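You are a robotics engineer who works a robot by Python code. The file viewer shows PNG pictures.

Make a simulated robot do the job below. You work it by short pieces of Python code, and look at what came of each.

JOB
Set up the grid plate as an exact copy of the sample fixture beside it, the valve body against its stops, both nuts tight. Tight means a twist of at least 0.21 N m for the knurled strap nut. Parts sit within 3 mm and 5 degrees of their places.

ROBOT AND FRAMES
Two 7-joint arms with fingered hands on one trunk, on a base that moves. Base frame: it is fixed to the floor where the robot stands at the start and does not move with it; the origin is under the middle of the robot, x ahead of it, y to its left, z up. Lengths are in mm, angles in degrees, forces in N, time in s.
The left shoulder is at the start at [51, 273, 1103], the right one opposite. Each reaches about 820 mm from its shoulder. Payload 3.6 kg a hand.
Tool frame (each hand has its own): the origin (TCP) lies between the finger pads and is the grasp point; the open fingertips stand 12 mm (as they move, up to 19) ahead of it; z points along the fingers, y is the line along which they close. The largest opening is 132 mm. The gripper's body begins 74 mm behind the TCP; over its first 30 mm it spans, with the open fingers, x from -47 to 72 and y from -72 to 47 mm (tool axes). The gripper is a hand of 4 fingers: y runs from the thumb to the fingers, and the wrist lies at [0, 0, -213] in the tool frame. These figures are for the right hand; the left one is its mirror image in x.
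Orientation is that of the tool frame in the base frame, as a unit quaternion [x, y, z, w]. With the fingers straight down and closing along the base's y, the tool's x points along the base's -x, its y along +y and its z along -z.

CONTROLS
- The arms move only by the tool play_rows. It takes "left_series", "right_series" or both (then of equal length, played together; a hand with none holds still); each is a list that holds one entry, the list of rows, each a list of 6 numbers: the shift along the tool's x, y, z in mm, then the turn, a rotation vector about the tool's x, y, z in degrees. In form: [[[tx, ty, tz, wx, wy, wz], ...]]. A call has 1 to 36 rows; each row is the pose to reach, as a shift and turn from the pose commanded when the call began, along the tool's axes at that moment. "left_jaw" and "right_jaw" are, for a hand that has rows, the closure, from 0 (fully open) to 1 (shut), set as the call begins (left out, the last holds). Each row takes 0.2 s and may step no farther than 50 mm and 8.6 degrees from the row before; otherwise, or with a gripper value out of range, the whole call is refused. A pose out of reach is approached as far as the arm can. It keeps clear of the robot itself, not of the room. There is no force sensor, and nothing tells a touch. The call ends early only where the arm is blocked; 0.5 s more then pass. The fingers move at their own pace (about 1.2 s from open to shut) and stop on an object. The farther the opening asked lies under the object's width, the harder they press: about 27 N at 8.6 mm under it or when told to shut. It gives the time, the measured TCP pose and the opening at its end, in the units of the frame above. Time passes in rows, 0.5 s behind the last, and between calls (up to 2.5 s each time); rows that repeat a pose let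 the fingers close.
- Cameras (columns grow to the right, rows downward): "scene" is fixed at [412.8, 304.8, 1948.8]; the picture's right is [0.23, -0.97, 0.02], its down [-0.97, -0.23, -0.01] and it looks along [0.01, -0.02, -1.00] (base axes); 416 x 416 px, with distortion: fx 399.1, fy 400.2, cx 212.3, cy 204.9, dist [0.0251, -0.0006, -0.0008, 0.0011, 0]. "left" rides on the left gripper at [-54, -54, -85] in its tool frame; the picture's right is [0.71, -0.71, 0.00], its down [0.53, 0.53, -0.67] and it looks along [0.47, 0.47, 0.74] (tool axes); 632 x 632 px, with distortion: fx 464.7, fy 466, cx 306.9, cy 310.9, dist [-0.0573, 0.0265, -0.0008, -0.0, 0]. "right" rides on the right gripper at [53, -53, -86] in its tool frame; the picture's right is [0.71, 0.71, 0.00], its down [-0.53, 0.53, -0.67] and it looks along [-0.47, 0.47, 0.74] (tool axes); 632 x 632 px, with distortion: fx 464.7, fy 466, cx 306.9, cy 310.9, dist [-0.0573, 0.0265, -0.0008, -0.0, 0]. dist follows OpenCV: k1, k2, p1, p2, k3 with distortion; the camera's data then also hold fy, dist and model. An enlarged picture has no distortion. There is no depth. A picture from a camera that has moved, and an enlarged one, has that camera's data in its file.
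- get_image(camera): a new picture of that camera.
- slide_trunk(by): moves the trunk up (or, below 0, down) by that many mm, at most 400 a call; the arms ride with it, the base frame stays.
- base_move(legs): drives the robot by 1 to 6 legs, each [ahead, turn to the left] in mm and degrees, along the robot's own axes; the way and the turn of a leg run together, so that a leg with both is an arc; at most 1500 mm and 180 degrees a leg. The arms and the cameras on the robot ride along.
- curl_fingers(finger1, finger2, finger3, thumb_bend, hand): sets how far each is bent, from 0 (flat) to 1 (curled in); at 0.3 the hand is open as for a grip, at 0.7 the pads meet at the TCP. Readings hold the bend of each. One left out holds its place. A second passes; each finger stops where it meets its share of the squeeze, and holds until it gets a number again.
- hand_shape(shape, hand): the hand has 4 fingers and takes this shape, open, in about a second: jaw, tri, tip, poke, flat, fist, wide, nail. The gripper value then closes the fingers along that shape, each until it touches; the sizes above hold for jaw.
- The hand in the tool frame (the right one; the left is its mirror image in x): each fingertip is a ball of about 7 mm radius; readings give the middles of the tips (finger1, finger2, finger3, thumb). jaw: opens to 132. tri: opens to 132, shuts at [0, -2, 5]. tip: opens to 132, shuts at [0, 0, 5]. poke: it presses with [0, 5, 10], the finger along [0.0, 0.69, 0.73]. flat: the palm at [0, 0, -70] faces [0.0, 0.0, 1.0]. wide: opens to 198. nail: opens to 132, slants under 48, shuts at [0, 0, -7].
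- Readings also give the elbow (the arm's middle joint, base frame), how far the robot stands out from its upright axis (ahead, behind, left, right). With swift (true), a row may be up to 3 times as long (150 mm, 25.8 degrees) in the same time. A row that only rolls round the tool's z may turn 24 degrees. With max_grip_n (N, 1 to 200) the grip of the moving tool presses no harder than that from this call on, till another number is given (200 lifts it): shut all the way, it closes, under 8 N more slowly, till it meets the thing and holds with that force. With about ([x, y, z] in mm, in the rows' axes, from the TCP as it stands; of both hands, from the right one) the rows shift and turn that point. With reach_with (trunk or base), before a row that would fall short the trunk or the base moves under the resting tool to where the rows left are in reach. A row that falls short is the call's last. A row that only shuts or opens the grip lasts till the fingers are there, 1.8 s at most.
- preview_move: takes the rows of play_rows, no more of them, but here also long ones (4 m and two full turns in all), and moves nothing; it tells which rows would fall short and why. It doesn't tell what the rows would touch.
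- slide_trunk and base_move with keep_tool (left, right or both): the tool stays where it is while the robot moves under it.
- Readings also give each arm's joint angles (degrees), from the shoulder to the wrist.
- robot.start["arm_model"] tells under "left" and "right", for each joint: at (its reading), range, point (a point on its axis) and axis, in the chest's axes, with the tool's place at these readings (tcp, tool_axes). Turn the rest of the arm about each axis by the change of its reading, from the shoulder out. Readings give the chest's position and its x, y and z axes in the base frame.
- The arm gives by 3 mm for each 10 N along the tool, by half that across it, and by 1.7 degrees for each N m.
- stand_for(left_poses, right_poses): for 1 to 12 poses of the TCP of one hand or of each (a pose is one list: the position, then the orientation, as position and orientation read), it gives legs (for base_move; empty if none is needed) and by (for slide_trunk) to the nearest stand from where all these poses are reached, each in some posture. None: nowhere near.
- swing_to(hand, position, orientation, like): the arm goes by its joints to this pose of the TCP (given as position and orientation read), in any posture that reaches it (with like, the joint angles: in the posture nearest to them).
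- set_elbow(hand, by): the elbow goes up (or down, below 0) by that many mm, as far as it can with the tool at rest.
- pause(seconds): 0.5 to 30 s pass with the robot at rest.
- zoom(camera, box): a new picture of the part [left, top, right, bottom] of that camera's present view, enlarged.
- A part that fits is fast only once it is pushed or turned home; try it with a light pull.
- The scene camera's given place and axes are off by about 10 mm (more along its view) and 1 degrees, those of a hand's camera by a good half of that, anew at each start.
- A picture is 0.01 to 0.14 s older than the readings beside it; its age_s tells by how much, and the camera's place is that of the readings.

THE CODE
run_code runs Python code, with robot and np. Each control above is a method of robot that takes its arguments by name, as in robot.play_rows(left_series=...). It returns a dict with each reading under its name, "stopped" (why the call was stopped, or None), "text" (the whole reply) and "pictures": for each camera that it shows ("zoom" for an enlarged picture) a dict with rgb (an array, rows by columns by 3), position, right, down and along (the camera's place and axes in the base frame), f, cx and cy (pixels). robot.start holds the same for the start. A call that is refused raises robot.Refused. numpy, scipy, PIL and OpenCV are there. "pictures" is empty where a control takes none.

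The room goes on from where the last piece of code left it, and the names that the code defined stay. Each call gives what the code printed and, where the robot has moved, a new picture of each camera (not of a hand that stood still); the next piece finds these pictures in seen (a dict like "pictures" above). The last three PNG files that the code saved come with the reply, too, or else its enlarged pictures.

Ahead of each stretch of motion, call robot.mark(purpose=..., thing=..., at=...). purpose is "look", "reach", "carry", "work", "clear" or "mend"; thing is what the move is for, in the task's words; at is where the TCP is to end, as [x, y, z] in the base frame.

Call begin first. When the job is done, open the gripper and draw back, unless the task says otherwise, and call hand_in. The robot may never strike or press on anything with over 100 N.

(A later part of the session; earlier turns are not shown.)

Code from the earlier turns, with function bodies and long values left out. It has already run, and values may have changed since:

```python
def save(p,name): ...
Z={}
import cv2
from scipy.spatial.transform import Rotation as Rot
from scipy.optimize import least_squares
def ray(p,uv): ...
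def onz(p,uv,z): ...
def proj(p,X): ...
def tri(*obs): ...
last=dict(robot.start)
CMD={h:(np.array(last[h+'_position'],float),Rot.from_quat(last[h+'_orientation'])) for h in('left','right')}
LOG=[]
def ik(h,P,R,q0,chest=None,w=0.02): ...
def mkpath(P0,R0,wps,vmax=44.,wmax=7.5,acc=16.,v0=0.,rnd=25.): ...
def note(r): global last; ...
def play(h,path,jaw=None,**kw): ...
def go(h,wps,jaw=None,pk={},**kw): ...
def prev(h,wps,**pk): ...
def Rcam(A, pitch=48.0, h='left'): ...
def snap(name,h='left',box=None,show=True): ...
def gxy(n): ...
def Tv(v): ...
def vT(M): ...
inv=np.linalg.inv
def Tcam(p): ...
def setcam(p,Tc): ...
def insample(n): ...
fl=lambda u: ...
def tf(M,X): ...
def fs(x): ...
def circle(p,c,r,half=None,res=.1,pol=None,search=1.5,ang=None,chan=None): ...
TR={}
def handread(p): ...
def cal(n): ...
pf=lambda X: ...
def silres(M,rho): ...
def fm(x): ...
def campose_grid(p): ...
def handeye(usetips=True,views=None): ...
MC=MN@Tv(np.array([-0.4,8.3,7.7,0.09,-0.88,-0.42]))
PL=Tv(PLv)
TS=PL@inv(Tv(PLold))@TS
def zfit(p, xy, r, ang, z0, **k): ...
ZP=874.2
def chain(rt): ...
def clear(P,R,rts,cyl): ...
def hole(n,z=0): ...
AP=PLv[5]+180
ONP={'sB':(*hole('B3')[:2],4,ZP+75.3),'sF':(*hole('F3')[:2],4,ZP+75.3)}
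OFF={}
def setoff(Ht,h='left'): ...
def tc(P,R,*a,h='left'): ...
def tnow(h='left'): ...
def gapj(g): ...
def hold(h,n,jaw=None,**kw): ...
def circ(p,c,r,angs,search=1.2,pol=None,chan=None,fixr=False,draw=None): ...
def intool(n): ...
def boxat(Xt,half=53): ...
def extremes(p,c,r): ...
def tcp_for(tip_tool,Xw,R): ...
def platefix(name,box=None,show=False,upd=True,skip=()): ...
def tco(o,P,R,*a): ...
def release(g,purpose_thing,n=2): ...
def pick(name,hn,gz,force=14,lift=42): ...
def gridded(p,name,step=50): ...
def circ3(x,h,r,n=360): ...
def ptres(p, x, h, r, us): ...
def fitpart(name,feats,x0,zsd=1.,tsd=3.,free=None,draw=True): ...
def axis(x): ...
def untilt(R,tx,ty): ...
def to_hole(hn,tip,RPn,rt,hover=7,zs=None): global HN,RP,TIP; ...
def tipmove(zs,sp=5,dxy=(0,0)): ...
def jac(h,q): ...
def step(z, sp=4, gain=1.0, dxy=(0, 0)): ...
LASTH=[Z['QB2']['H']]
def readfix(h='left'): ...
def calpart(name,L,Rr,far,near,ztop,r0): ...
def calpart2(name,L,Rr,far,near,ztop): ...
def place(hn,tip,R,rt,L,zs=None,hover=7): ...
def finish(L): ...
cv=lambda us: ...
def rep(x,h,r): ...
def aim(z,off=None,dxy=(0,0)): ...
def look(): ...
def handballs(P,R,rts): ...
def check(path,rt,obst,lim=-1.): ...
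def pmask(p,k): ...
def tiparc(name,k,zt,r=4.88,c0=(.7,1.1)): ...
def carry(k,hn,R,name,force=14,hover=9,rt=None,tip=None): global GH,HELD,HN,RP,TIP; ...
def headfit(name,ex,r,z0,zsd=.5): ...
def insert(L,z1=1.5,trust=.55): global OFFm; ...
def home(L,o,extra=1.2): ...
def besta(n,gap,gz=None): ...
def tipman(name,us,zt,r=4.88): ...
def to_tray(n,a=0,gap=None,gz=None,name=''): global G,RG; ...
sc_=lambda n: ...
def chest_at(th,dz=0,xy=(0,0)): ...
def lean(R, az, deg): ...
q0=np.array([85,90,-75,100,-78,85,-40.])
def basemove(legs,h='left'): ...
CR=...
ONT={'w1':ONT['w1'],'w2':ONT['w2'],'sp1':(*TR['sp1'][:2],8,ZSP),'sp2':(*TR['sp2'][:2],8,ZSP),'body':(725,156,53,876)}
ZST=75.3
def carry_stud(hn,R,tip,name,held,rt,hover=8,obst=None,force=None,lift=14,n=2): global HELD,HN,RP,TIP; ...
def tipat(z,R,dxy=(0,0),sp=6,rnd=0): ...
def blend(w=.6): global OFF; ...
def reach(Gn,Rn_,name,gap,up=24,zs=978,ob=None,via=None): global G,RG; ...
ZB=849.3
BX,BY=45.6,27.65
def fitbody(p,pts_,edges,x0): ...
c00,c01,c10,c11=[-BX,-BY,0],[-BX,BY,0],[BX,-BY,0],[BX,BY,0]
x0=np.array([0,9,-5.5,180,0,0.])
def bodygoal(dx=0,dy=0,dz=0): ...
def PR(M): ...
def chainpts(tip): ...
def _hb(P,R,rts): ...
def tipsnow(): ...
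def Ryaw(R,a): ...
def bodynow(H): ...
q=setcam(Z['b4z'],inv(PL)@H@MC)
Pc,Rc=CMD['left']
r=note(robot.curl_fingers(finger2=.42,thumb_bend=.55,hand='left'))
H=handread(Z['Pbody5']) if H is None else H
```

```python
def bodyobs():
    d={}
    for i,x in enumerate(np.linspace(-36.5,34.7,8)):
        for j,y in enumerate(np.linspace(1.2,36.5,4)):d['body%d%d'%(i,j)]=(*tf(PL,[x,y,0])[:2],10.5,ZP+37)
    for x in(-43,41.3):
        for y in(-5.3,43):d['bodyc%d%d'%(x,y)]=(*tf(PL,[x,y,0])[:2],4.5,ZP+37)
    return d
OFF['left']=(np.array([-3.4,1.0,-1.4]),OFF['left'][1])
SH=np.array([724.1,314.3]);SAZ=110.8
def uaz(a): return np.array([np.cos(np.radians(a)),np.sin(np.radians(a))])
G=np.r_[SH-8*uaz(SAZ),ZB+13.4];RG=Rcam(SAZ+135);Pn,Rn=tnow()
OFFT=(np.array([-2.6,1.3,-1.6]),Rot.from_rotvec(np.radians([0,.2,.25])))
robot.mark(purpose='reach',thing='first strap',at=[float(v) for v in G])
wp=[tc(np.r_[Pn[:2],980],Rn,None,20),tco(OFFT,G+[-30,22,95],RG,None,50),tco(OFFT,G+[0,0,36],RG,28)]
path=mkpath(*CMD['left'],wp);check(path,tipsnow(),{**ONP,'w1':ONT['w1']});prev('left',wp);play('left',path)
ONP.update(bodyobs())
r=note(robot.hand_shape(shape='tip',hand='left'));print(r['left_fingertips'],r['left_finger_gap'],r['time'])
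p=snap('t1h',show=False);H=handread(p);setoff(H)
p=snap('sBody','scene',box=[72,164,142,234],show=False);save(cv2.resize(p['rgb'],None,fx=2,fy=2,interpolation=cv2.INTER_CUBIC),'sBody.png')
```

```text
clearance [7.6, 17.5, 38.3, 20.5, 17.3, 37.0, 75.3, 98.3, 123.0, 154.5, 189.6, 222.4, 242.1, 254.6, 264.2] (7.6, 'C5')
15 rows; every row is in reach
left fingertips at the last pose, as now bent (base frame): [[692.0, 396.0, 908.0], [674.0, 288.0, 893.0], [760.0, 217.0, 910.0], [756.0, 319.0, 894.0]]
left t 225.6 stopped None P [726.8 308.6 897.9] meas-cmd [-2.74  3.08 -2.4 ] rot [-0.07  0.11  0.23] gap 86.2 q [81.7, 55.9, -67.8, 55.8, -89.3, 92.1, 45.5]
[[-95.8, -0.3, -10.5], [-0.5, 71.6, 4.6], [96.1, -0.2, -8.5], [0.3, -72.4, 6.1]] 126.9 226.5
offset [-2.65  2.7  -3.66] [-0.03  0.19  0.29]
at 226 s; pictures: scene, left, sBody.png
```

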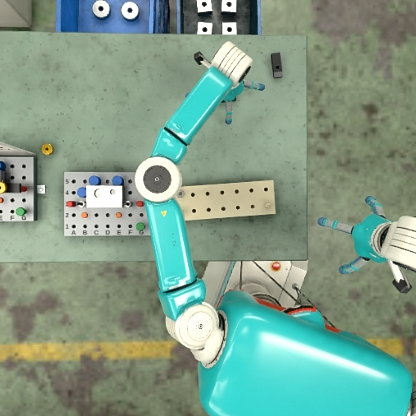

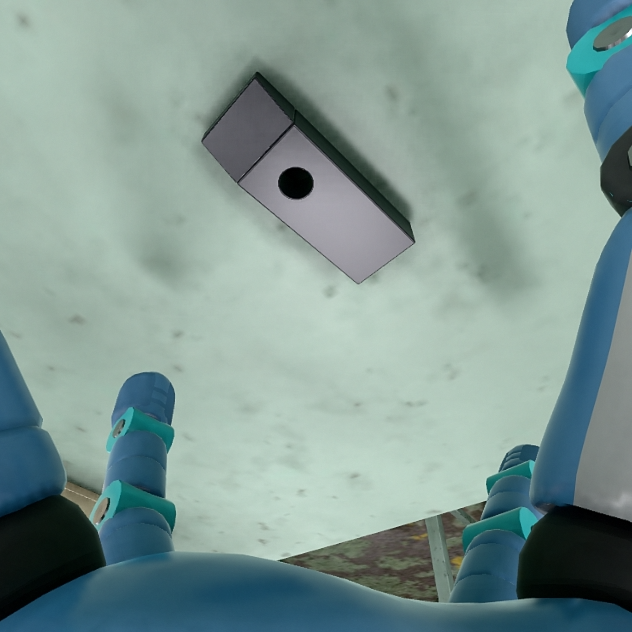

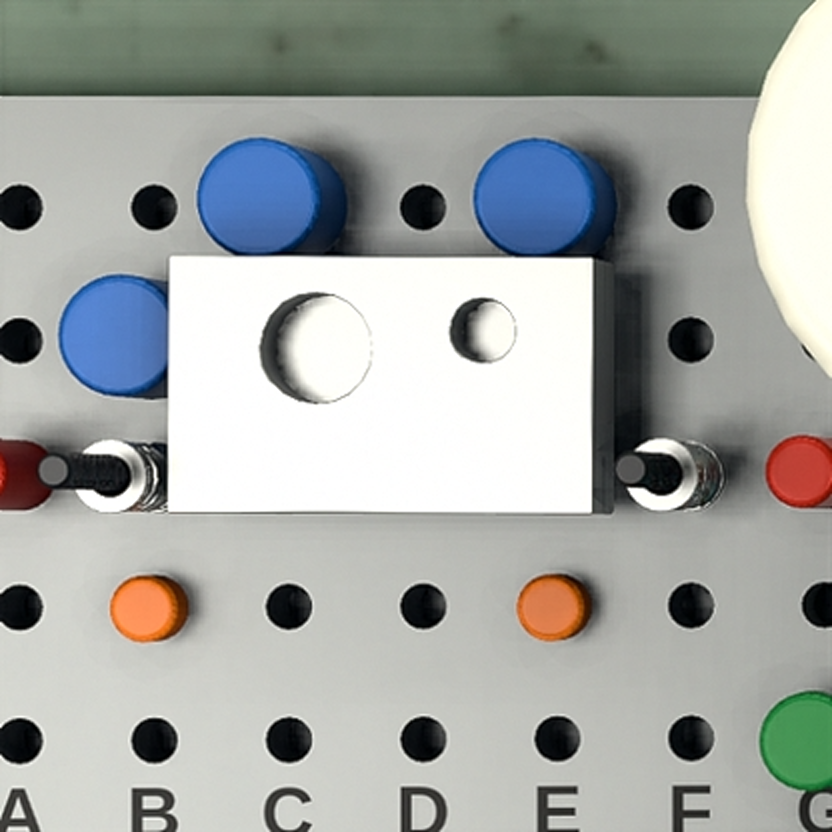

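```python
q=setcam(Z['sBody'],inv(PL)@TS)
print('holes',[(onz(q,((u-.5)/2,(v-.5)/2),0)-gxy(n))[:2] for n,(u,v) in {'D2':(423,606),'D5':(423,207),'F5':(691,207),'B5':(154,207)}.items()])
print([onz(q,((u-.5)/2,(v-.5)/2),37)[:2] for u,v in[(169.5,256),(594,259),(591,513),(168,512)]])
q=cal('t1h');zt=ZB+12
c,r_,e=circ(q,onz(q,(296,183),zt),4.7,[(0,358)]);print(c,r_,e)
cs=np.array([onz(q,u,zt) for u in[(294,123),(414.5,242),(359,284),(238,182)]]);print(cs,[np.linalg.norm(cs[i]-cs[i-1]).round(1) for i in range(4)])
SAZ=np.degrees(np.arctan2(*(cs[0]-cs[1]+cs[3]-cs[2])[1::-1]));print(SAZ,(cs[1]+cs[2])/2-c,(cs[0]+cs[3])/2-c)
G=np.r_[c[:2]-8.5*uaz(SAZ),ZB+13.6];RG=Rcam(SAZ+135)
OFF['left']=(OFF['left'][0]*.6+OFFT[0]*.4,OFF['left'][1])
go('left',[tc(G+[0,0,14],RG,10,0),tc(G,RG,7)],jaw=gapj(40));print(last['left_fingertips'])
p=snap('t1a',show=False);H=handread(p);print(H[:3,3]-G)
```

```text
holes [array([ 0.09, -0.04]), array([ 0.17, -0.04]), array([ 0.22, -0.06]), array([ 0.12, -0.03])]
[array([-46.18,  46.9 ]), array([45.46, 46.2 ]), array([44.75, -9.21]), array([-46.53,  -8.76])]
[723.66 315.18 861.3 ] 4.894 0.071
[[730.45 330.43 861.3 ]
 [748.7  282.76 861.3 ]
 [727.43 274.14 861.3 ]
 [709.07 322.02 861.3 ]] [np.float64(23.0), np.float64(51.0), np.float64(23.0), np.float64(51.3)]
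110.96924906959566 [ 14.4  -36.73   0.  ] [-3.9  11.04  0.  ]
left t 227.9 stopped None P [726.6 306.4 862.8] meas-cmd [-2.74  1.29 -2.94] rot [-0.09  0.1   0.09] gap 58.8 q [78.6, 55.0, -68.3, 56.0, -90.1, 88.7, 45.6]
[[-95.8, -0.3, -10.5], [-0.3, 30.6, 4.9], [96.1, -0.2, -8.5], [-0.2, -42.0, 6.3]]
[-0.19  0.43 -0.04]
at 228 s; pictures: scene, left
```

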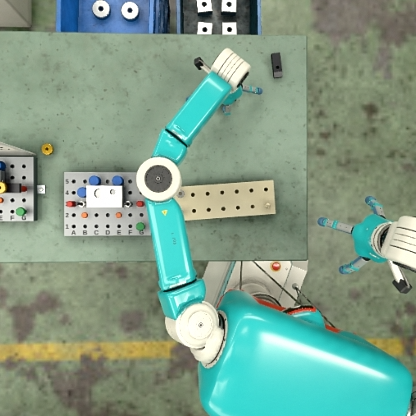

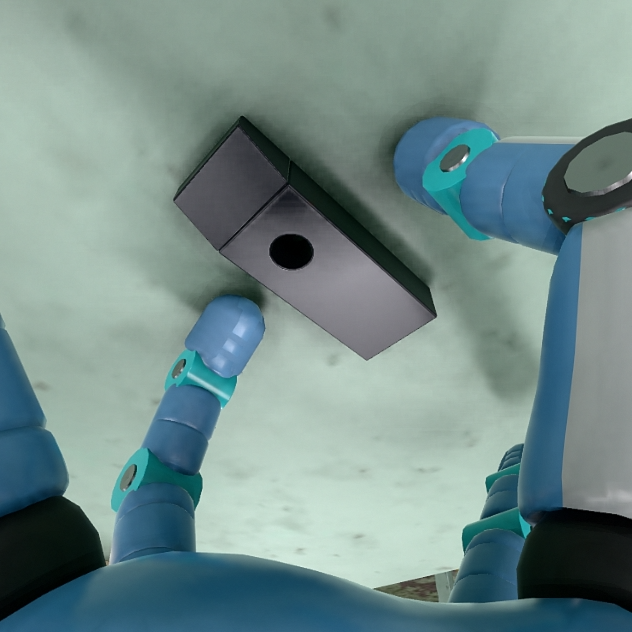

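```python
setoff(H);GH=H[2,3]-ZB
hold('left',3,jaw=1,max_grip_n=22);print(last['left_fingertips'])
snap('t1b',box=[140,90,460,410])
```

```text
offset [-2.82  2.57 -2.88] [-0.08  0.21  0.06]
left t 230.2 stopped None P [726.6 306.6 862.6] meas-cmd [-2.74  1.49 -3.14] rot [-0.09  0.1   0.09] gap 20.2 q [78.5, 55.0, -68.3, 56.0, -90.1, 88.7, 45.7]
[[-82.8, 0.3, -0.6], [0.7, 15.3, 5.1], [81.4, 0.4, 1.9], [-0.2, -15.9, 3.6]]
at 230 s; pictures: scene, left, t1b.png
```

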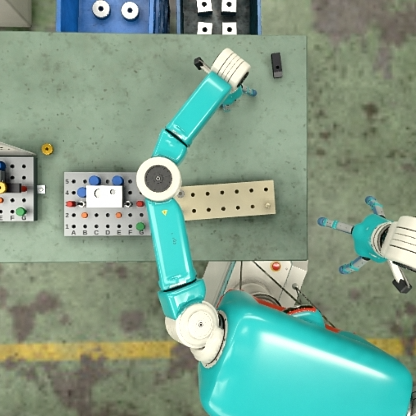

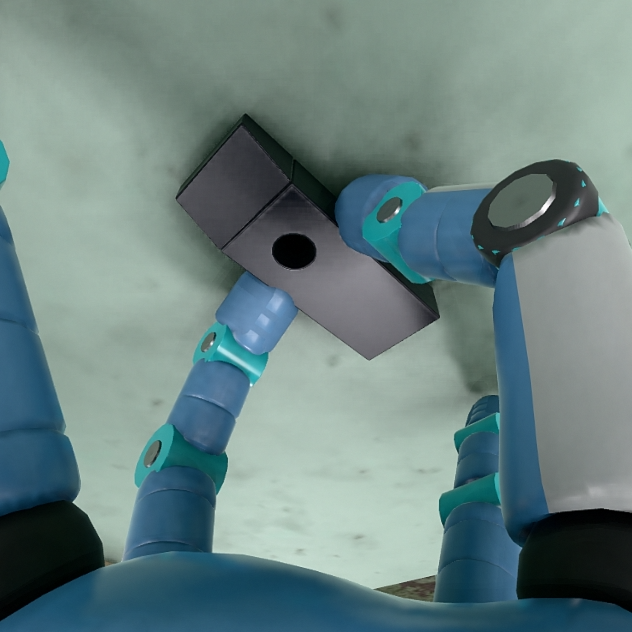

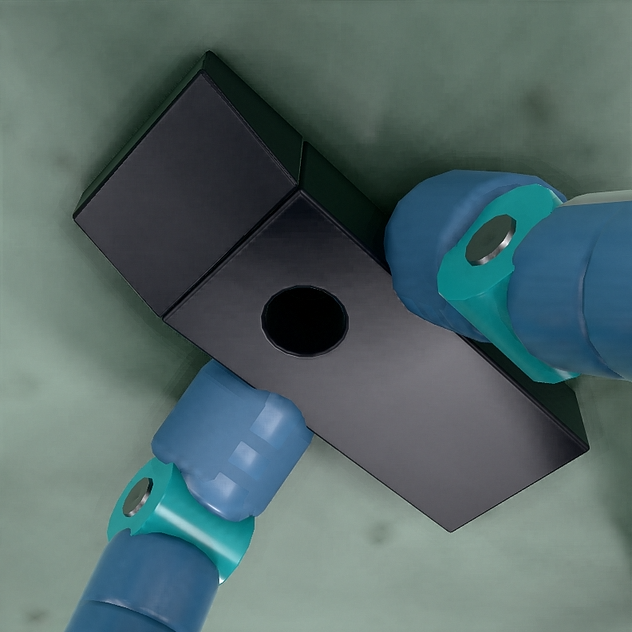

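```python
p=intool('t1b');zt=GH-12
P_={k:onz(p,u,z) for k,u,z in[('ns1',(300,188),zt),('ns2',(163,319),zt),('h1',(589,448),zt),('h2',(451,532),zt),('nt1',(202,70),zt+5.7),('nt2',(73,216),zt+5.7),('nb1',(208,51),zt+12)]}
hc=least_squares(lambda x:extremes(p,[x[0],x[1],zt],x[2])-[261,349.5,356,285],[-8,0,4.8]).x;print(hc)
for k,v in P_.items():print(k,v-np.r_[hc[:2],zt])
TIP=np.r_[hc[:2],GH]
carry_stud('F3',Rcam(AP+135),TIP,'strap',[[x,y,8,6.5] for x in(-28,-15,0,14,26) for y in(-6,6)],tipsnow(),hover=8)
snap('t1c',box=[140,90,460,410])
```

```text
[-7.14 -0.24  5.04]
ns1 [-11.89 -11.65   0.  ]
ns2 [-11.81  11.44   0.  ]
h1 [ 39.4 -11.9   0. ]
h2 [39.36 11.28  0.  ]
nt1 [-25.87 -11.7    5.7 ]
nt2 [-25.83  11.28   5.7 ]
nb1 [-25.78 -11.39  12.  ]
clearance [-12.4, -2.9, 11.8, 37.5, 61.1, 73.5, 86.8, 105.5, 94.1, 70.8, 56.5, 26.6, 16.0, 14.5, 5.7] (-12.4, 'strap1')
Traceback (most recent call last):
  File "code121", line 7, in <module>
    carry_stud('F3',Rcam(AP+135),TIP,'strap',[[x,y,8,6.5] for x in(-28,-15,0,14,26) for y in(-6,6)],tipsnow(),hover=8)
    ~~~~~~~~~~^^^^^^^^^^^^^^^^^^^^^^^^^^^^^^^^^^^^^^^^^^^^^^^^^^^^^^^^^^^^^^^^^^^^^^^^^^^^^^^^^^^^^^^^^^^^^^^^^^^^^^^^
  File "code100", line 12, in carry_stud
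    path=mkpath(*CMD['left'],wp);check(path,rt,obst or {**ONP,**ONT},lim=-2.5)
                                 ~~~~~^^^^^^^^^^^^^^^^^^^^^^^^^^^^^^^^^^^^^^^^
  File "code61", line 15, in check
    assert min(c)[0]>lim,'too close'
           ^^^^^^^^^^^^^
AssertionError: too close
at 230 s; pictures: none, as the robot has not moved
```

```python
ONT={k:v for k,v in ONT.items() if k in('w1','w2')};ONT['n1']=(*TR['n1'][:2],15,ZB+14)
OFFP=(np.array([-3.6,1.0,-1.3]),Rot.from_rotvec(np.radians([-.05,.2,.3])))
carry_stud('F3',Rcam(AP+135),TIP,'strap',[[x,y,8,6.5] for x in(-28,-15,0,14,26) for y in(-6,6)],tipsnow(),hover=8)
snap('t1c',box=[140,90,460,410]);print(last['left_fingertips'])
```

```text
clearance [57.4, 58.5, 62.6, 74.3, 84.5, 76.8, 77.0, 81.0, 88.2, 70.8, 56.6, 26.3, 16.2, 14.8, 6.0] (6.0, 'sF')
left t 233.8 stopped None P [384.  480.7 970.9] meas-cmd [-4.72 -0.28 -1.46] rot [0.02 0.29 0.32] gap 20.5 q [70.4, 135.3, -70.8, 127.6, -65.3, 79.5, 30.4]
PF3 ['D1', 'D2', 'E1', 'F4', 'G4', 'G5'] rms 0.43 vs read [ 0.58 -1.42 -0.68  0.01  0.03  0.  ] sd [0.12 0.09 0.04]
offset [-3.86 -0.1  -0.79] [0.08 0.25 0.3 ]
finger centre 2.6000000000000014 -0.2999999999999998
[[-76.2, 0.5, 3.4], [0.7, 15.3, 5.1], [81.4, 0.4, 1.9], [-0.2, -15.9, 3.6]]
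at 234 s; pictures: scene, left, t1c.png
```

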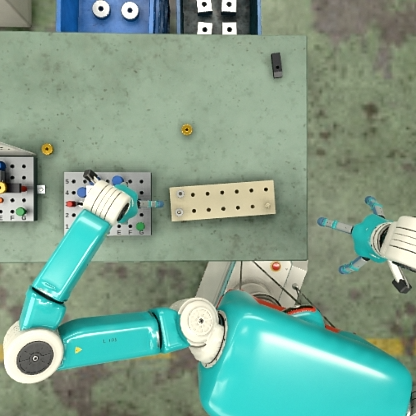

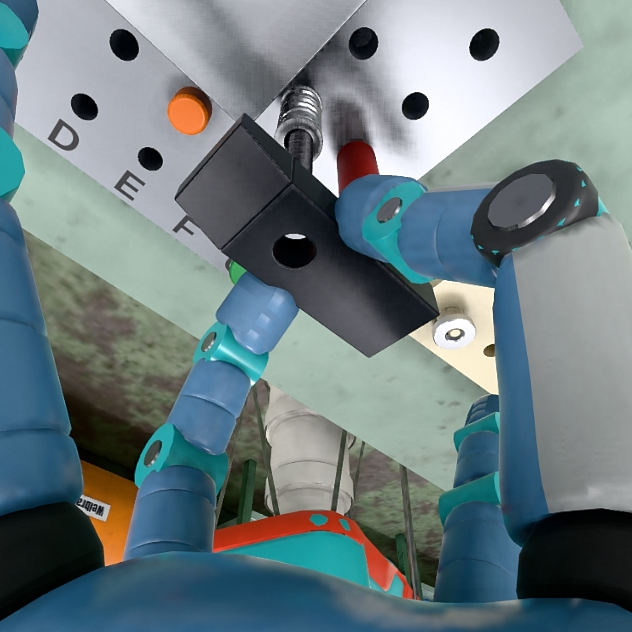

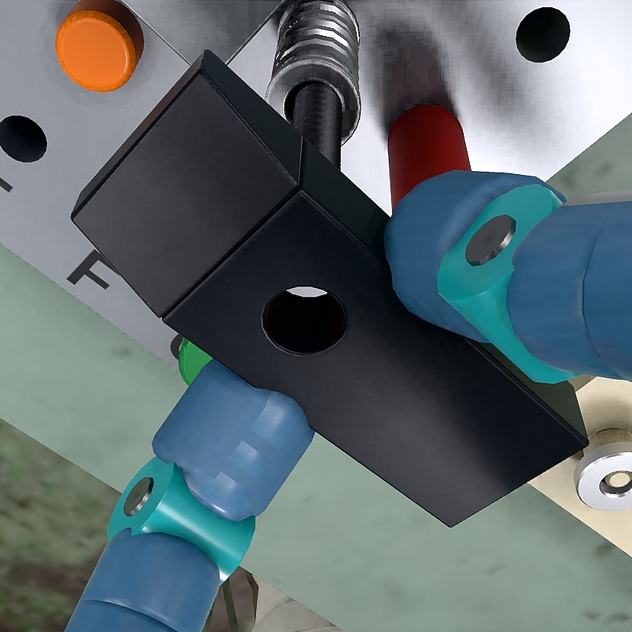

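```python
SP={'ns1':[11.85,-11.55,0],'ns2':[11.85,11.55,0],'h1':[-39.4,-11.55,0],'h2':[-39.4,11.55,0],'nt1':[25.85,-11.5,-5.7],'nt2':[25.85,11.5,-5.7],'nb1':[25.8,-11.5,-12],'nb2':[25.8,11.5,-12]}
def fitstrap(name,pts_,T0,zsd=.4):
    p=intool(name)
    def f(x):
        M=T0@Tv(x);return np.r_[np.concatenate([proj(p,tf(M,SP[k]))[0]-u for k,u in pts_.items()])/1.2,x[2]/zsd]
    s=least_squares(f,np.zeros(6));print('strap',s.x,'res',np.abs(s.fun).max().round(2));return T0@Tv(s.x)
T0=Tv(np.array([hc[0],hc[1],zt,0,180,0]))
TS1=fitstrap('t1c',{'ns1':(300,187),'ns2':(163,318),'h1':(588,443),'h2':(451,527),'nt1':(201,71),'nt2':(71,218),'nb1':(206,49)},T0)
def strapgoal(hn,TSt,zb,dxy=(0,0)): return PL@Tv(np.r_[gxy(hn)[:2]+dxy,zb+12,0,0,180 if hn=='F3' else 0])@inv(TSt)
def strapnow(H,hn,TSt):
    v=vT(inv(Tv(np.r_[gxy(hn)[:2],12,0,0,180 if hn=='F3' else 0]))@inv(PL)@H@TSt);print('strap vs stud (own axes)',v);return v
strapnow(LASTH[0],'F3',TS1);blend(.65)
go('left',[tc(*PR(strapgoal('F3',TS1,ZST+2)),5,0),tc(*PR(strapgoal('F3',TS1,ZST-5)),3.5)])
H=platefix('Qs',upd=False);H=handread(Z['Qs']) if H is None else H;v=strapnow(H,'F3',TS1)
if v[2]<ZST-3.3:
    OFF['left']=(OFF['left'][0]*.5+.5*(H[:3,3]-CMD['left'][0]),OFF['left'][1])
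    go('left',[tc(*PR(strapgoal('F3',TS1,44)),14,0),tc(*PR(strapgoal('F3',TS1,36.3)),4)])
    H=platefix('Qs',upd=False);H=handread(Z['Qs']) if H is None else H;v=strapnow(H,'F3',TS1)
snap('t1d',box=[140,90,460,410]);print(last['left_fingertips'])
```

```text
strap [ 0.01 -0.21 -0.2   0.17 -1.01  0.24] res 0.91
strap vs stud (own axes) [-0.99  0.3  83.63  0.19 -1.16  0.24]
left t 234.8 stopped None P [385.4 481.6 958.9] meas-cmd [-3.25 -0.06 -0.27] rot [ 0.36  0.15 -0.01] gap 20.5 q [69.9, 135.5, -73.2, 127.9, -66.0, 76.3, 29.0]
Qs ['D1', 'D2', 'E1', 'F4', 'G4', 'G5'] rms 0.63 vs read [-0.04 -1.36 -0.31 -0.02  0.03 -0.07] sd [0.1  0.08 0.04]
strap vs stud (own axes) [ 0.63 -0.77 70.81 -0.17 -0.18 -0.24]
left t 236.1 stopped None P [384.9 481.9 925.4] meas-cmd [-3.46  0.63  0.47] rot [ 0.36  0.15 -0.01] gap 20.4 q [67.1, 133.9, -77.4, 129.6, -69.9, 69.7, 30.0]
Qs ['E1', 'F1', 'F4', 'G4', 'G5'] rms 0.58 vs read [ 0.35 -0.57  0.44  0.01  0.1  -0.04] sd [0.06 0.04 0.03]
strap vs stud (own axes) [ 0.37 -0.98 36.69 -0.2  -0.11 -0.26]
[[-74.5, -0.8, 4.3], [0.7, 15.3, 5.1], [81.4, 0.4, 1.9], [-0.2, -15.9, 3.6]]
at 236 s; pictures: scene, left, t1d.png
```

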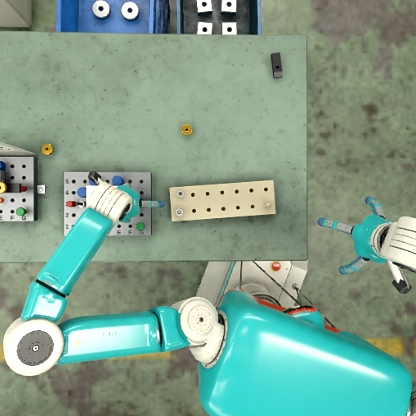

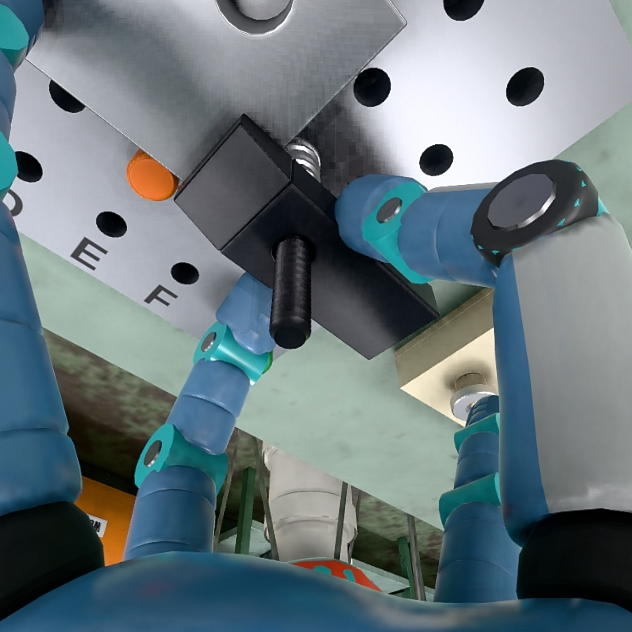

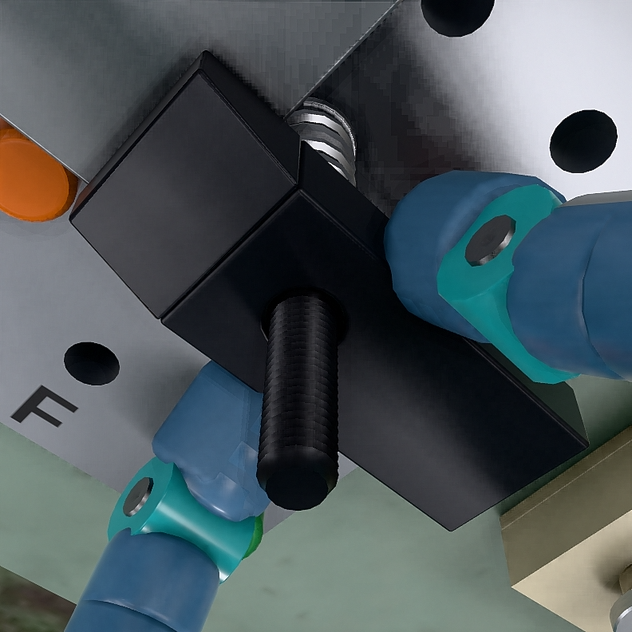

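```python
p=snap('R8','right',box=[150,0,450,300])
q=setcam(p,Tcam(p)@inv(Tcam(Z['R5']))@CR);print(q['position'])
def vw(X): return np.array([X[0]*.9735+X[1]*.2287,-X[0]*.2287+X[1]*.9735,X[2]])
print(vw(q['position']),vw(np.array([338.9,-21.6,849])))
o=p['rgb'].copy()
for v in(325,400,500,600,700,800,900):
    for z,col in((849,(255,0,0)),(400,(255,255,0)),(0,(0,0,255))):
        for w in(-98,-48):
            X=[v*.9735-w*.2287,v*.2287+w*.9735,z];u=proj(q,X)[0]
            if 0<u[0]<632 and 0<u[1]<632:cv2.circle(o,(int(u[0]),int(u[1])),3,col,-1);cv2.putText(o,str(v),(int(u[0])+4,int(u[1])),0,.35,col)
save(o,'R8o.png')
```

```text
[ 371.16  -61.31 1254.92]
[ 347.3  -144.57 1254.92] [324.98 -98.53 849.  ]
at 236 s; pictures: R8.png, R8o.png
```

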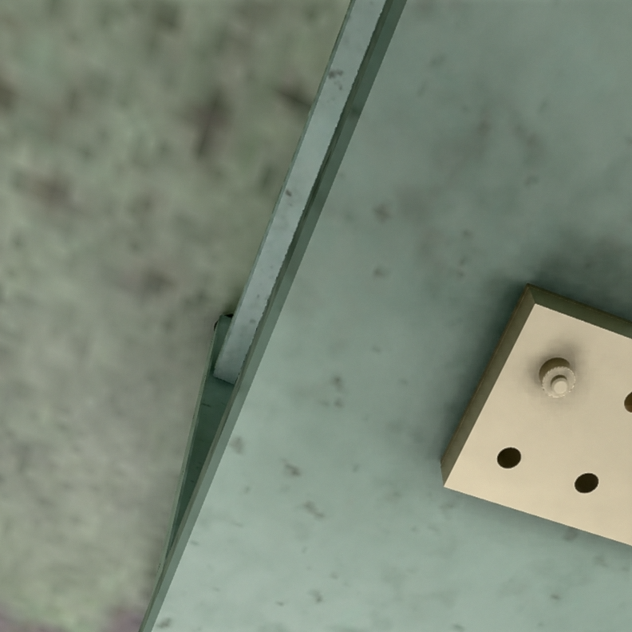

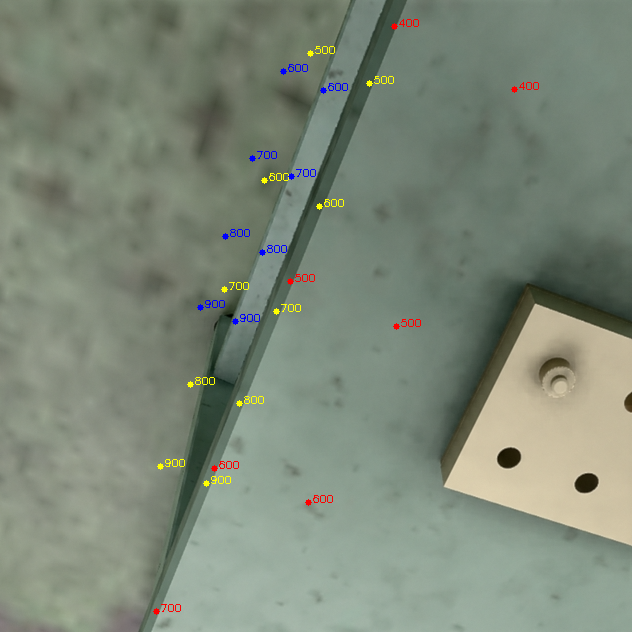

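```python
OFF['left']=(np.array([-3.4,.6,-.6]),OFF['left'][1])
release(40,'strap on stud F3',n=2)
snap('t1e',box=[140,90,460,410])
Pn,Rn=tnow();go('left',[tc(np.r_[Pn[:2],980],Rn)])
for i,x in enumerate((42,58,74,90)):ONP['stF%d'%i]=(*tf(PL,[x,0,0])[:2],13,ZP+49)
q_,e,er=ik('left',np.array([848.5,185.7,863]),Rcam(155.6),q0,chest_at(-62,3,(2,12)));print(q_,e)
robot.mark(purpose='reach',thing='second strap',at=[848.,186.,863.])
r=basemove([[-78,0],[0,-54]]);print(r['left_position'],r['chest position'])
p=snap('sStr','scene',box=[92,164,162,234],show=False);save(cv2.resize(p['rgb'],None,fx=2,fy=2,interpolation=cv2.INTER_CUBIC),'sStr.png')
```

```text
left t 237.8 stopped None P [384.9 482.3 924.5] meas-cmd [-3.46  1.03 -0.43] rot [ 0.28  0.07 -0.01] gap 40.7 q [67.0, 133.9, -77.5, 129.7, -69.9, 69.5, 30.1]
left t 239.0 stopped None P [384.8 482.7 980.4] meas-cmd [-3.56  1.43 -0.2 ] rot [ 0.28  0.07 -0.01] gap 40.7 q [71.9, 135.7, -71.0, 126.5, -64.2, 80.5, 28.8]
[ 50.5  101.58 -88.85  41.19 -47.39  74.56 -62.23] 0.018870301787767267
None 242.7 [79.1, 1.3, -8.2] -> [37.9, 18.7, -61.4]
ride error [-0.28  5.94  0.41 -0.09  0.02 -0.03]
offset [-5.59  8.24 -1.6 ] [ 0.32 -0.15  0.04]
[601.4, 66.6, 979.9] [39.0, 10.9, 1076.2]
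at 243 s; pictures: scene, right, left, t1e.png, sStr.png
```

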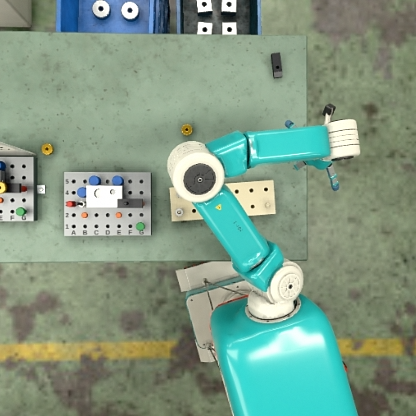

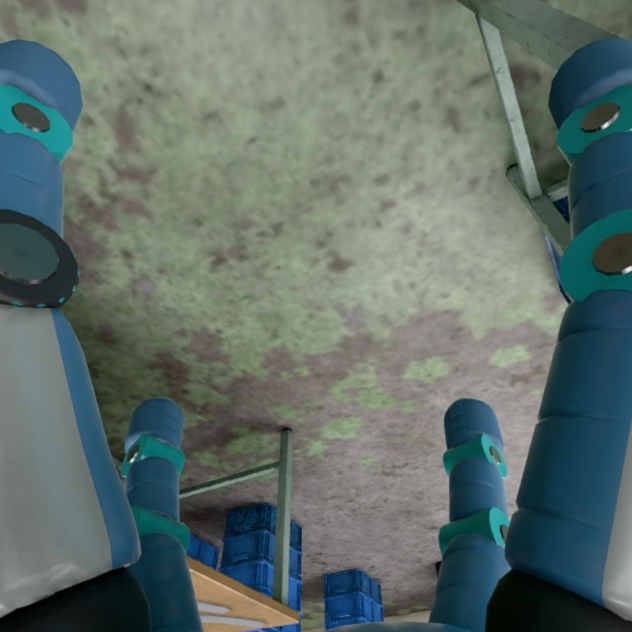

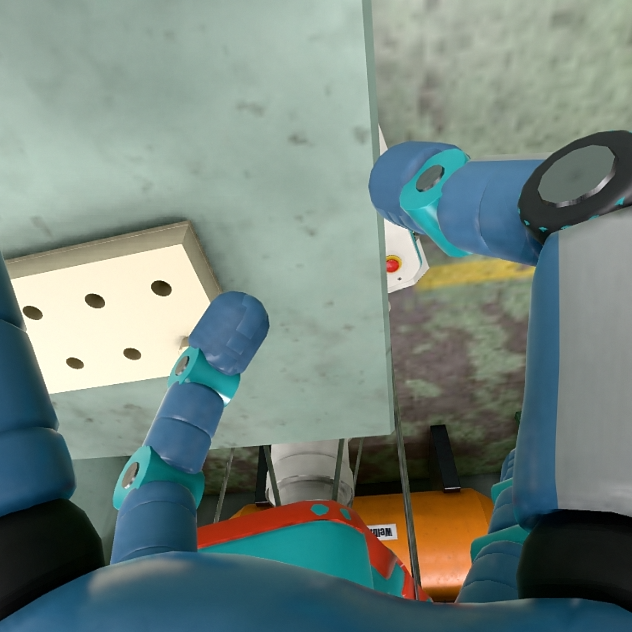

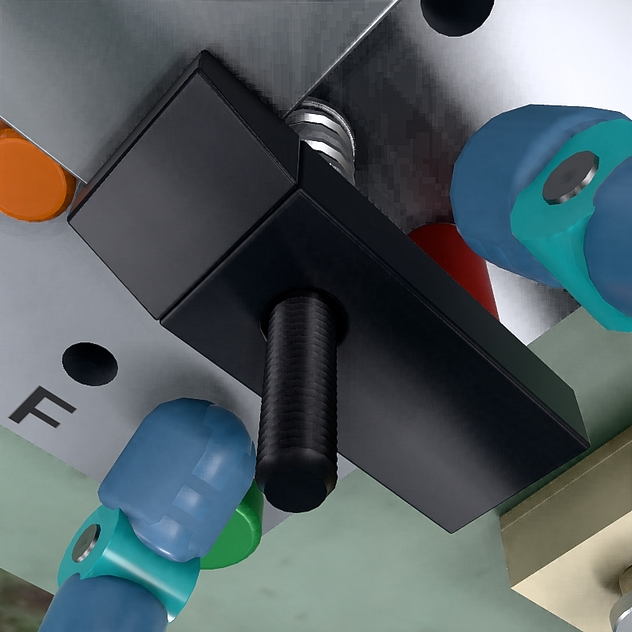

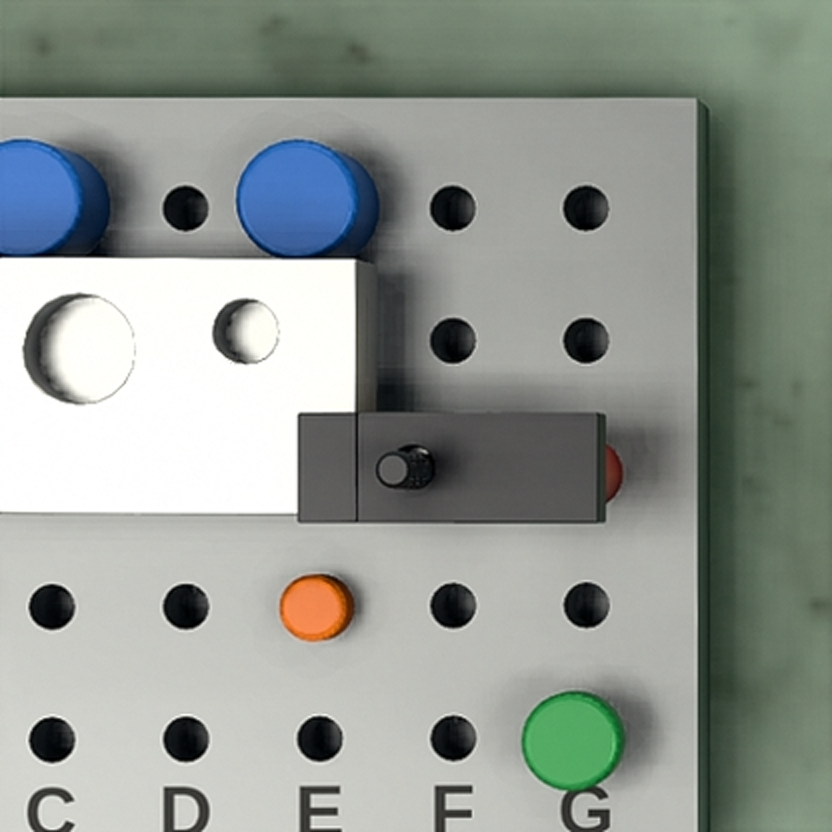

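```python
print(LOG[-1]['text'])
snap('sBase2','scene',box=[165,235,315,385])
p=snap('R9','right',box=[420,0,632,212])
q=setcam(p,Tcam(p)@inv(Tcam(Z['R5']))@CR);print(q['position'],vw(q['position']))
snap('L9','left',box=[340,100,540,300])
```

```text
time: 242.7
left_position: [601.4, 66.6, 979.9]
left_orientation: [-0.418, 0.908, -0.005, -0.005]
left_finger_gap: 40.7
left_shape: tip
left_bend: [0.06, 0.58, 0.05, 0.58]
left_fingertips: [[-94.8, 0.1, -7.7], [-0.2, 27.4, 4.7], [97.1, 1.0, -10.4], [-0.1, -25.8, 4.9]]
left_joint angles: [71.8, 135.8, -70.9, 126.9, -64.2, 80.3, 29.0]
left_elbow: [480.7, 329.7, 1223.1]
right_position: [236.4, -268.1, 1173.0]
right_orientation: [0.509, 0.861, 0.0, -0.001]
right_finger_gap: 131.9
right_shape: jaw
right_bend: [0.3, 0.3, 0.3, 0.3]
right_fingertips: [[71.7, -0.6, 5.0], [-0.5, 72.4, 4.5], [-71.7, -0.6, 5.0], [0.4, -72.9, 5.9]]
right_joint angles: [121.0, 20.7, -52.7, 73.1, 112.7, -114.9, -1.0]
right_elbow: [-2.0, -362.1, 1254.0]
trunk travel left (down, up): [-353.0, 323.0]
robot x, y, heading: [37.9, 18.7, -61.4]
stands out: [433.0, 259.0, 620.0, 343.0]
chest position: [39.0, 10.9, 1076.2]
chest axes: [[0.4807, -0.8747, -0.0619], [0.8764, 0.4816, -0.0002], [0.03, -0.0542, 0.9981]]
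[ 158.32 -247.45 1255.23] [  97.53 -277.1  1255.23]
at 243 s; pictures: sBase2.png, R9.png, L9.png
```

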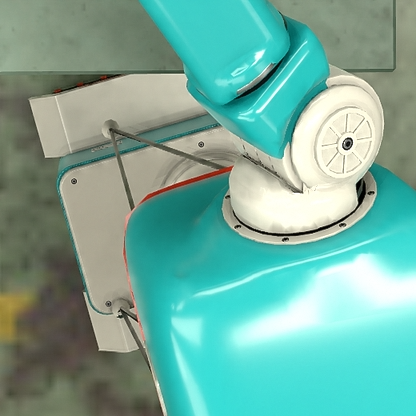

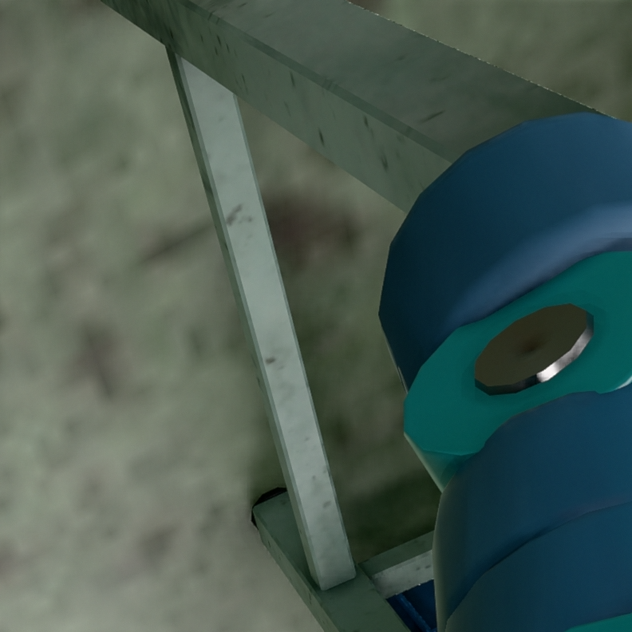

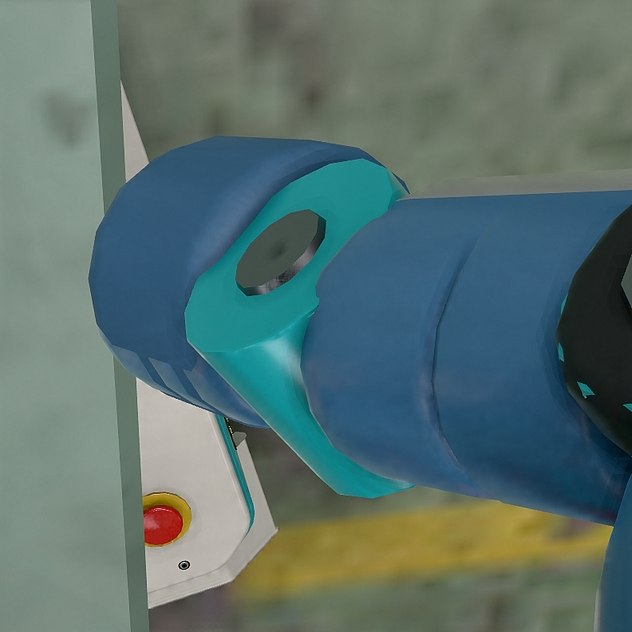

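```python
for n,us in{'outer-back':[(100,0),(405,210)],'outer-front':[(205,12),(455,162)],'inner-front':[(350,0),(600,112)]}.items():
    for u in us:
        o,v=ray(q,u);o=vw(o);v=vw(v);print(n,'v at w=-72:',(o+v*(-72-o[1])/v[1]).round(0),' at w=-27:',(o+v*(-27-o[1])/v[1]).round(0))
print('back leg foot',vw(onz(q,(255,515),0)),vw(onz(q,(280,490),0)))
q8=setcam(Z['R8'],Tcam(Z['R8'])@inv(Tcam(Z['R5']))@CR)
print('stretcher end',vw(tri((q,(320,590)),(q8,(213,376)))[0]),'leg foot',vw(tri((q,(255,510)),(q8,(217,320)))[0]))
b=last['robot x, y, heading'];Tb=Tv(np.array([b[0],b[1],0,0,0,b[2]]))
for z in(60,120,180):
    print(z,'rear L',tf(inv(Tb),onz(sc_('sBase2'),(29,98),z)).round(0),'rear R',tf(inv(Tb),onz(sc_('sBase2'),(98,350),z)).round(0),'front R',tf(inv(Tb),onz(cal('L9'),(277,530),z)).round(0),'front edge',tf(inv(Tb),onz(cal('L9'),(122,82),z)).round(0),
     'old front R',onz(sc_('sF'),(262,200),z).round(0),onz(sc_('sF'),(133,163),z).round(0))
```

```text
outer-back v at w=-72: [419. -72. -23.]  at w=-27: [ 489.  -27. -303.]
outer-back v at w=-72: [414. -72. 585.]  at w=-27: [483. -27. 438.]
outer-front v at w=-72: [373. -72. 306.]  at w=-27: [433. -27.  98.]
outer-front v at w=-72: [373. -72. 653.]  at w=-27: [434. -27. 521.]
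inner-front v at w=-72: [325. -72. 564.]  at w=-27: [374. -27. 412.]
inner-front v at w=-72: [324. -72. 776.]  at w=-27: [374. -27. 670.]
back leg foot [910.25 -71.39   0.  ] [895.66 -43.6    0.  ]
stretcher end [899.87 -64.71 172.61] leg foot [910.35 -70.33  -7.11]
60 rear L [-256.  214.   60.] rear R [-258. -232.   60.] front R [ 241. -244.   60.] front edge [240. 180.  60.] old front R [ 240. -227.   60.] [ 246. -119.   60.]
120 rear L [-250.  222.  120.] rear R [-252. -210.  120.] front R [ 242. -195.  120.] front edge [241. 203. 120.] old front R [ 245. -210.  120.] [ 251. -105.  120.]
180 rear L [-245.  230.  180.] rear R [-246. -187.  180.] front R [ 242. -146.  180.] front edge [241. 227. 180.] old front R [ 251. -193.  180.] [256. -92. 180.]
at 243 s; pictures: none, as the robot has not moved
```

```python
SH=np.array([839.8,183.0]);SAZ=200.6
G=np.r_[SH-8.5*uaz(SAZ),ZB+13.6];RG=Rcam(SAZ-45);OFFT=OFF['left']
wp=[tc(G+[-20,-10,85],RG,None,50),tc(G+[0,0,34],RG,28)];prev('left',wp);go('left',wp)
p=snap('t2h',show=False);H=handread(p);setoff(H);print(H[:3,3]-G)
```

```text
10 rows; every row is in reach
left fingertips at the last pose, as now bent (base frame): [[936.0, 221.0, 905.0], [838.0, 212.0, 892.0], [758.0, 153.0, 907.0], [857.0, 163.0, 892.0]]
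left t 245.1 stopped None P [848.6 185.9 898. ] meas-cmd [-4.74  8.15 -0.5 ] rot [ 0.18 -0.06  0.06] gap 40.7 q [64.7, 110.9, -94.8, 58.5, -55.5, 74.5, -52.4]
offset [-4.07  7.63 -1.5 ] [ 0.11 -0.13  0.12]
[ 1.52 -0.61 34.1 ]
at 245 s; pictures: scene, left
```

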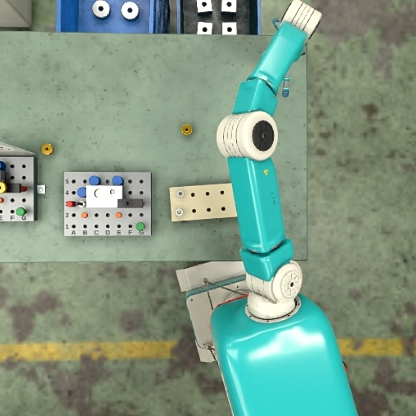

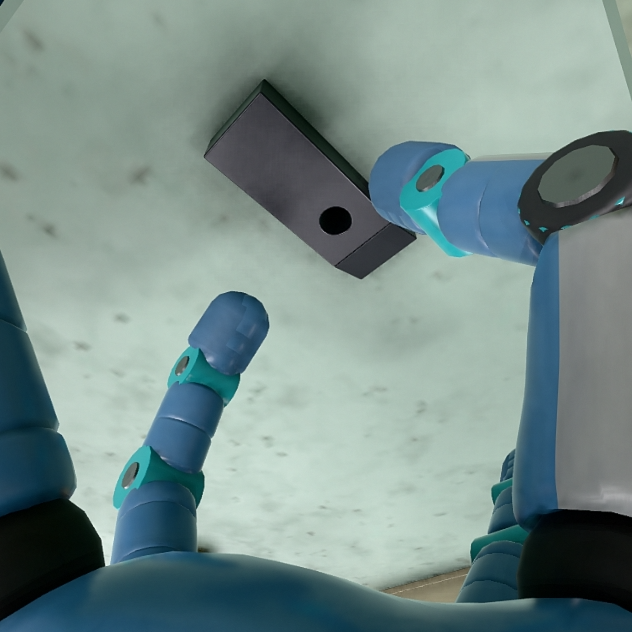

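```python
q=cal('t2h');zt=ZB+12
c,r_,e=circ(q,onz(q,(335,220.5),zt),4.9,[(0,358)]);print(c,r_,e)
cs=np.array([onz(q,u,zt) for u in[(260,93),(204,156),(335,266)]]);print(cs,np.linalg.norm(cs[1]-cs[0]),np.linalg.norm(cs[2]-cs[1]))
SAZ=np.degrees(np.arctan2(*(cs[2]-cs[1])[1::-1]))%360;print(SAZ);SAZ=(SAZ+200.6)/2
G=np.r_[c[:2]-8.8*uaz(SAZ),ZB+13.6];RG=Rcam(SAZ-45)
OFF['left']=(OFF['left'][0]*.7+OFFT[0]*.3,OFF['left'][1])
go('left',[tc(G+[0,0,14],RG,12,0),tc(G,RG,7)])
p=snap('t2a',show=False);H=handread(p);print(H[:3,3]-G)
```

```text
[840.35 183.04 861.3 ] 4.81 0.048
[[881.53 186.19 861.3 ]
 [873.48 207.75 861.3 ]
 [824.94 189.36 861.3 ]] 23.025207687780057 51.908776163902985
200.74918336703695
left t 246.2 stopped None P [849.3 186.2 863.3] meas-cmd [-3.81  7.87 -1.13] rot [-0.13 -0.06  0.06] gap 40.7 q [61.1, 109.1, -97.4, 59.2, -51.6, 68.9, -53.5]
[0.03 0.54 0.07]
at 246 s; pictures: scene, left
```

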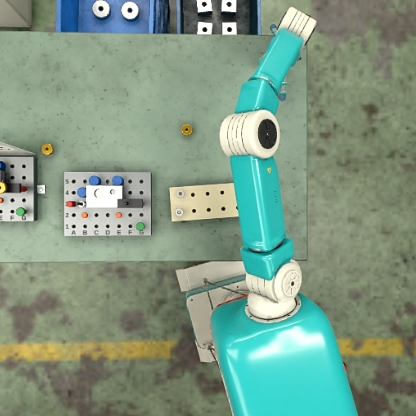

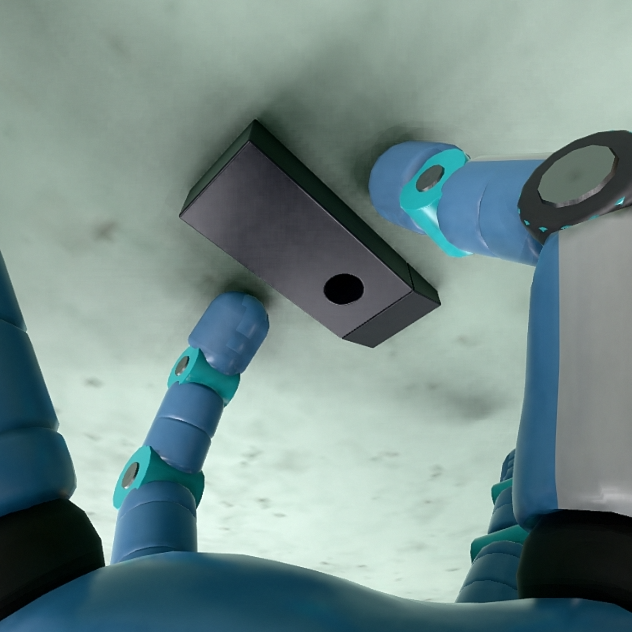

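```python
setoff(H);GH=H[2,3]-ZB
hold('left',2,jaw=1,max_grip_n=22);print(last['left_fingertips'])
snap('t2b',box=[150,90,470,410])
Pn,Rn=tnow()
robot.mark(purpose='carry',thing='strap onto stud B3',at=[float(v) for v in hole('B3',51)])
wp=[tc(Pn+[0,0,14],Rn,10,0),tc(Pn+[-15,-4,70],Ryaw(Rn,6),None,40),tc([705,120,988],Ryaw(Rn,29))];prev('left',wp);go('left',wp)
r=basemove([[-22,0]])
b=last['robot x, y, heading'];print('leg distance',np.hypot(369.8-b[0],59.1-b[1]),np.hypot(380-b[0],15.3-b[1]))
```

```text
offset [-4.5   8.35 -1.46] [-0.18 -0.19  0.07]
left t 248.6 stopped None P [849.5 186.  863. ] meas-cmd [-3.61  7.67 -1.43] rot [-0.13 -0.06  0.06] gap 20.0 q [61.1, 109.1, -97.4, 59.2, -51.5, 68.9, -53.5]
[[-82.0, 0.4, 2.6], [0.1, 15.0, 5.0], [78.6, 0.4, 2.9], [0.0, -16.4, 4.8]]
9 rows; every row is in reach
left fingertips at the last pose, as now bent (base frame): [[757.0, 183.0, 986.0], [692.0, 130.0, 983.0], [653.0, 61.0, 984.0], [716.0, 110.0, 983.0]]
left t 251.0 stopped None P [703.5 120.5 987.7] meas-cmd [-6.    8.85 -1.76] rot [ 0.1  -0.1   0.24] gap 20.2 q [69.7, 132.7, -76.1, 103.7, -65.1, 83.5, 8.3]
None 252.3 [38.3, 18.9, -61.4] -> [19.8, 38.0, -61.4]
ride error [-3.51 -8.11  0.   -0.08  0.04  0.14]
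offset [ 3.34  7.58 -1.34] [ 0.09 -0.1   0.04]
leg distance 350.63543745605637 360.9145743801433
at 252 s; pictures: scene, right, left, t2b.png
```

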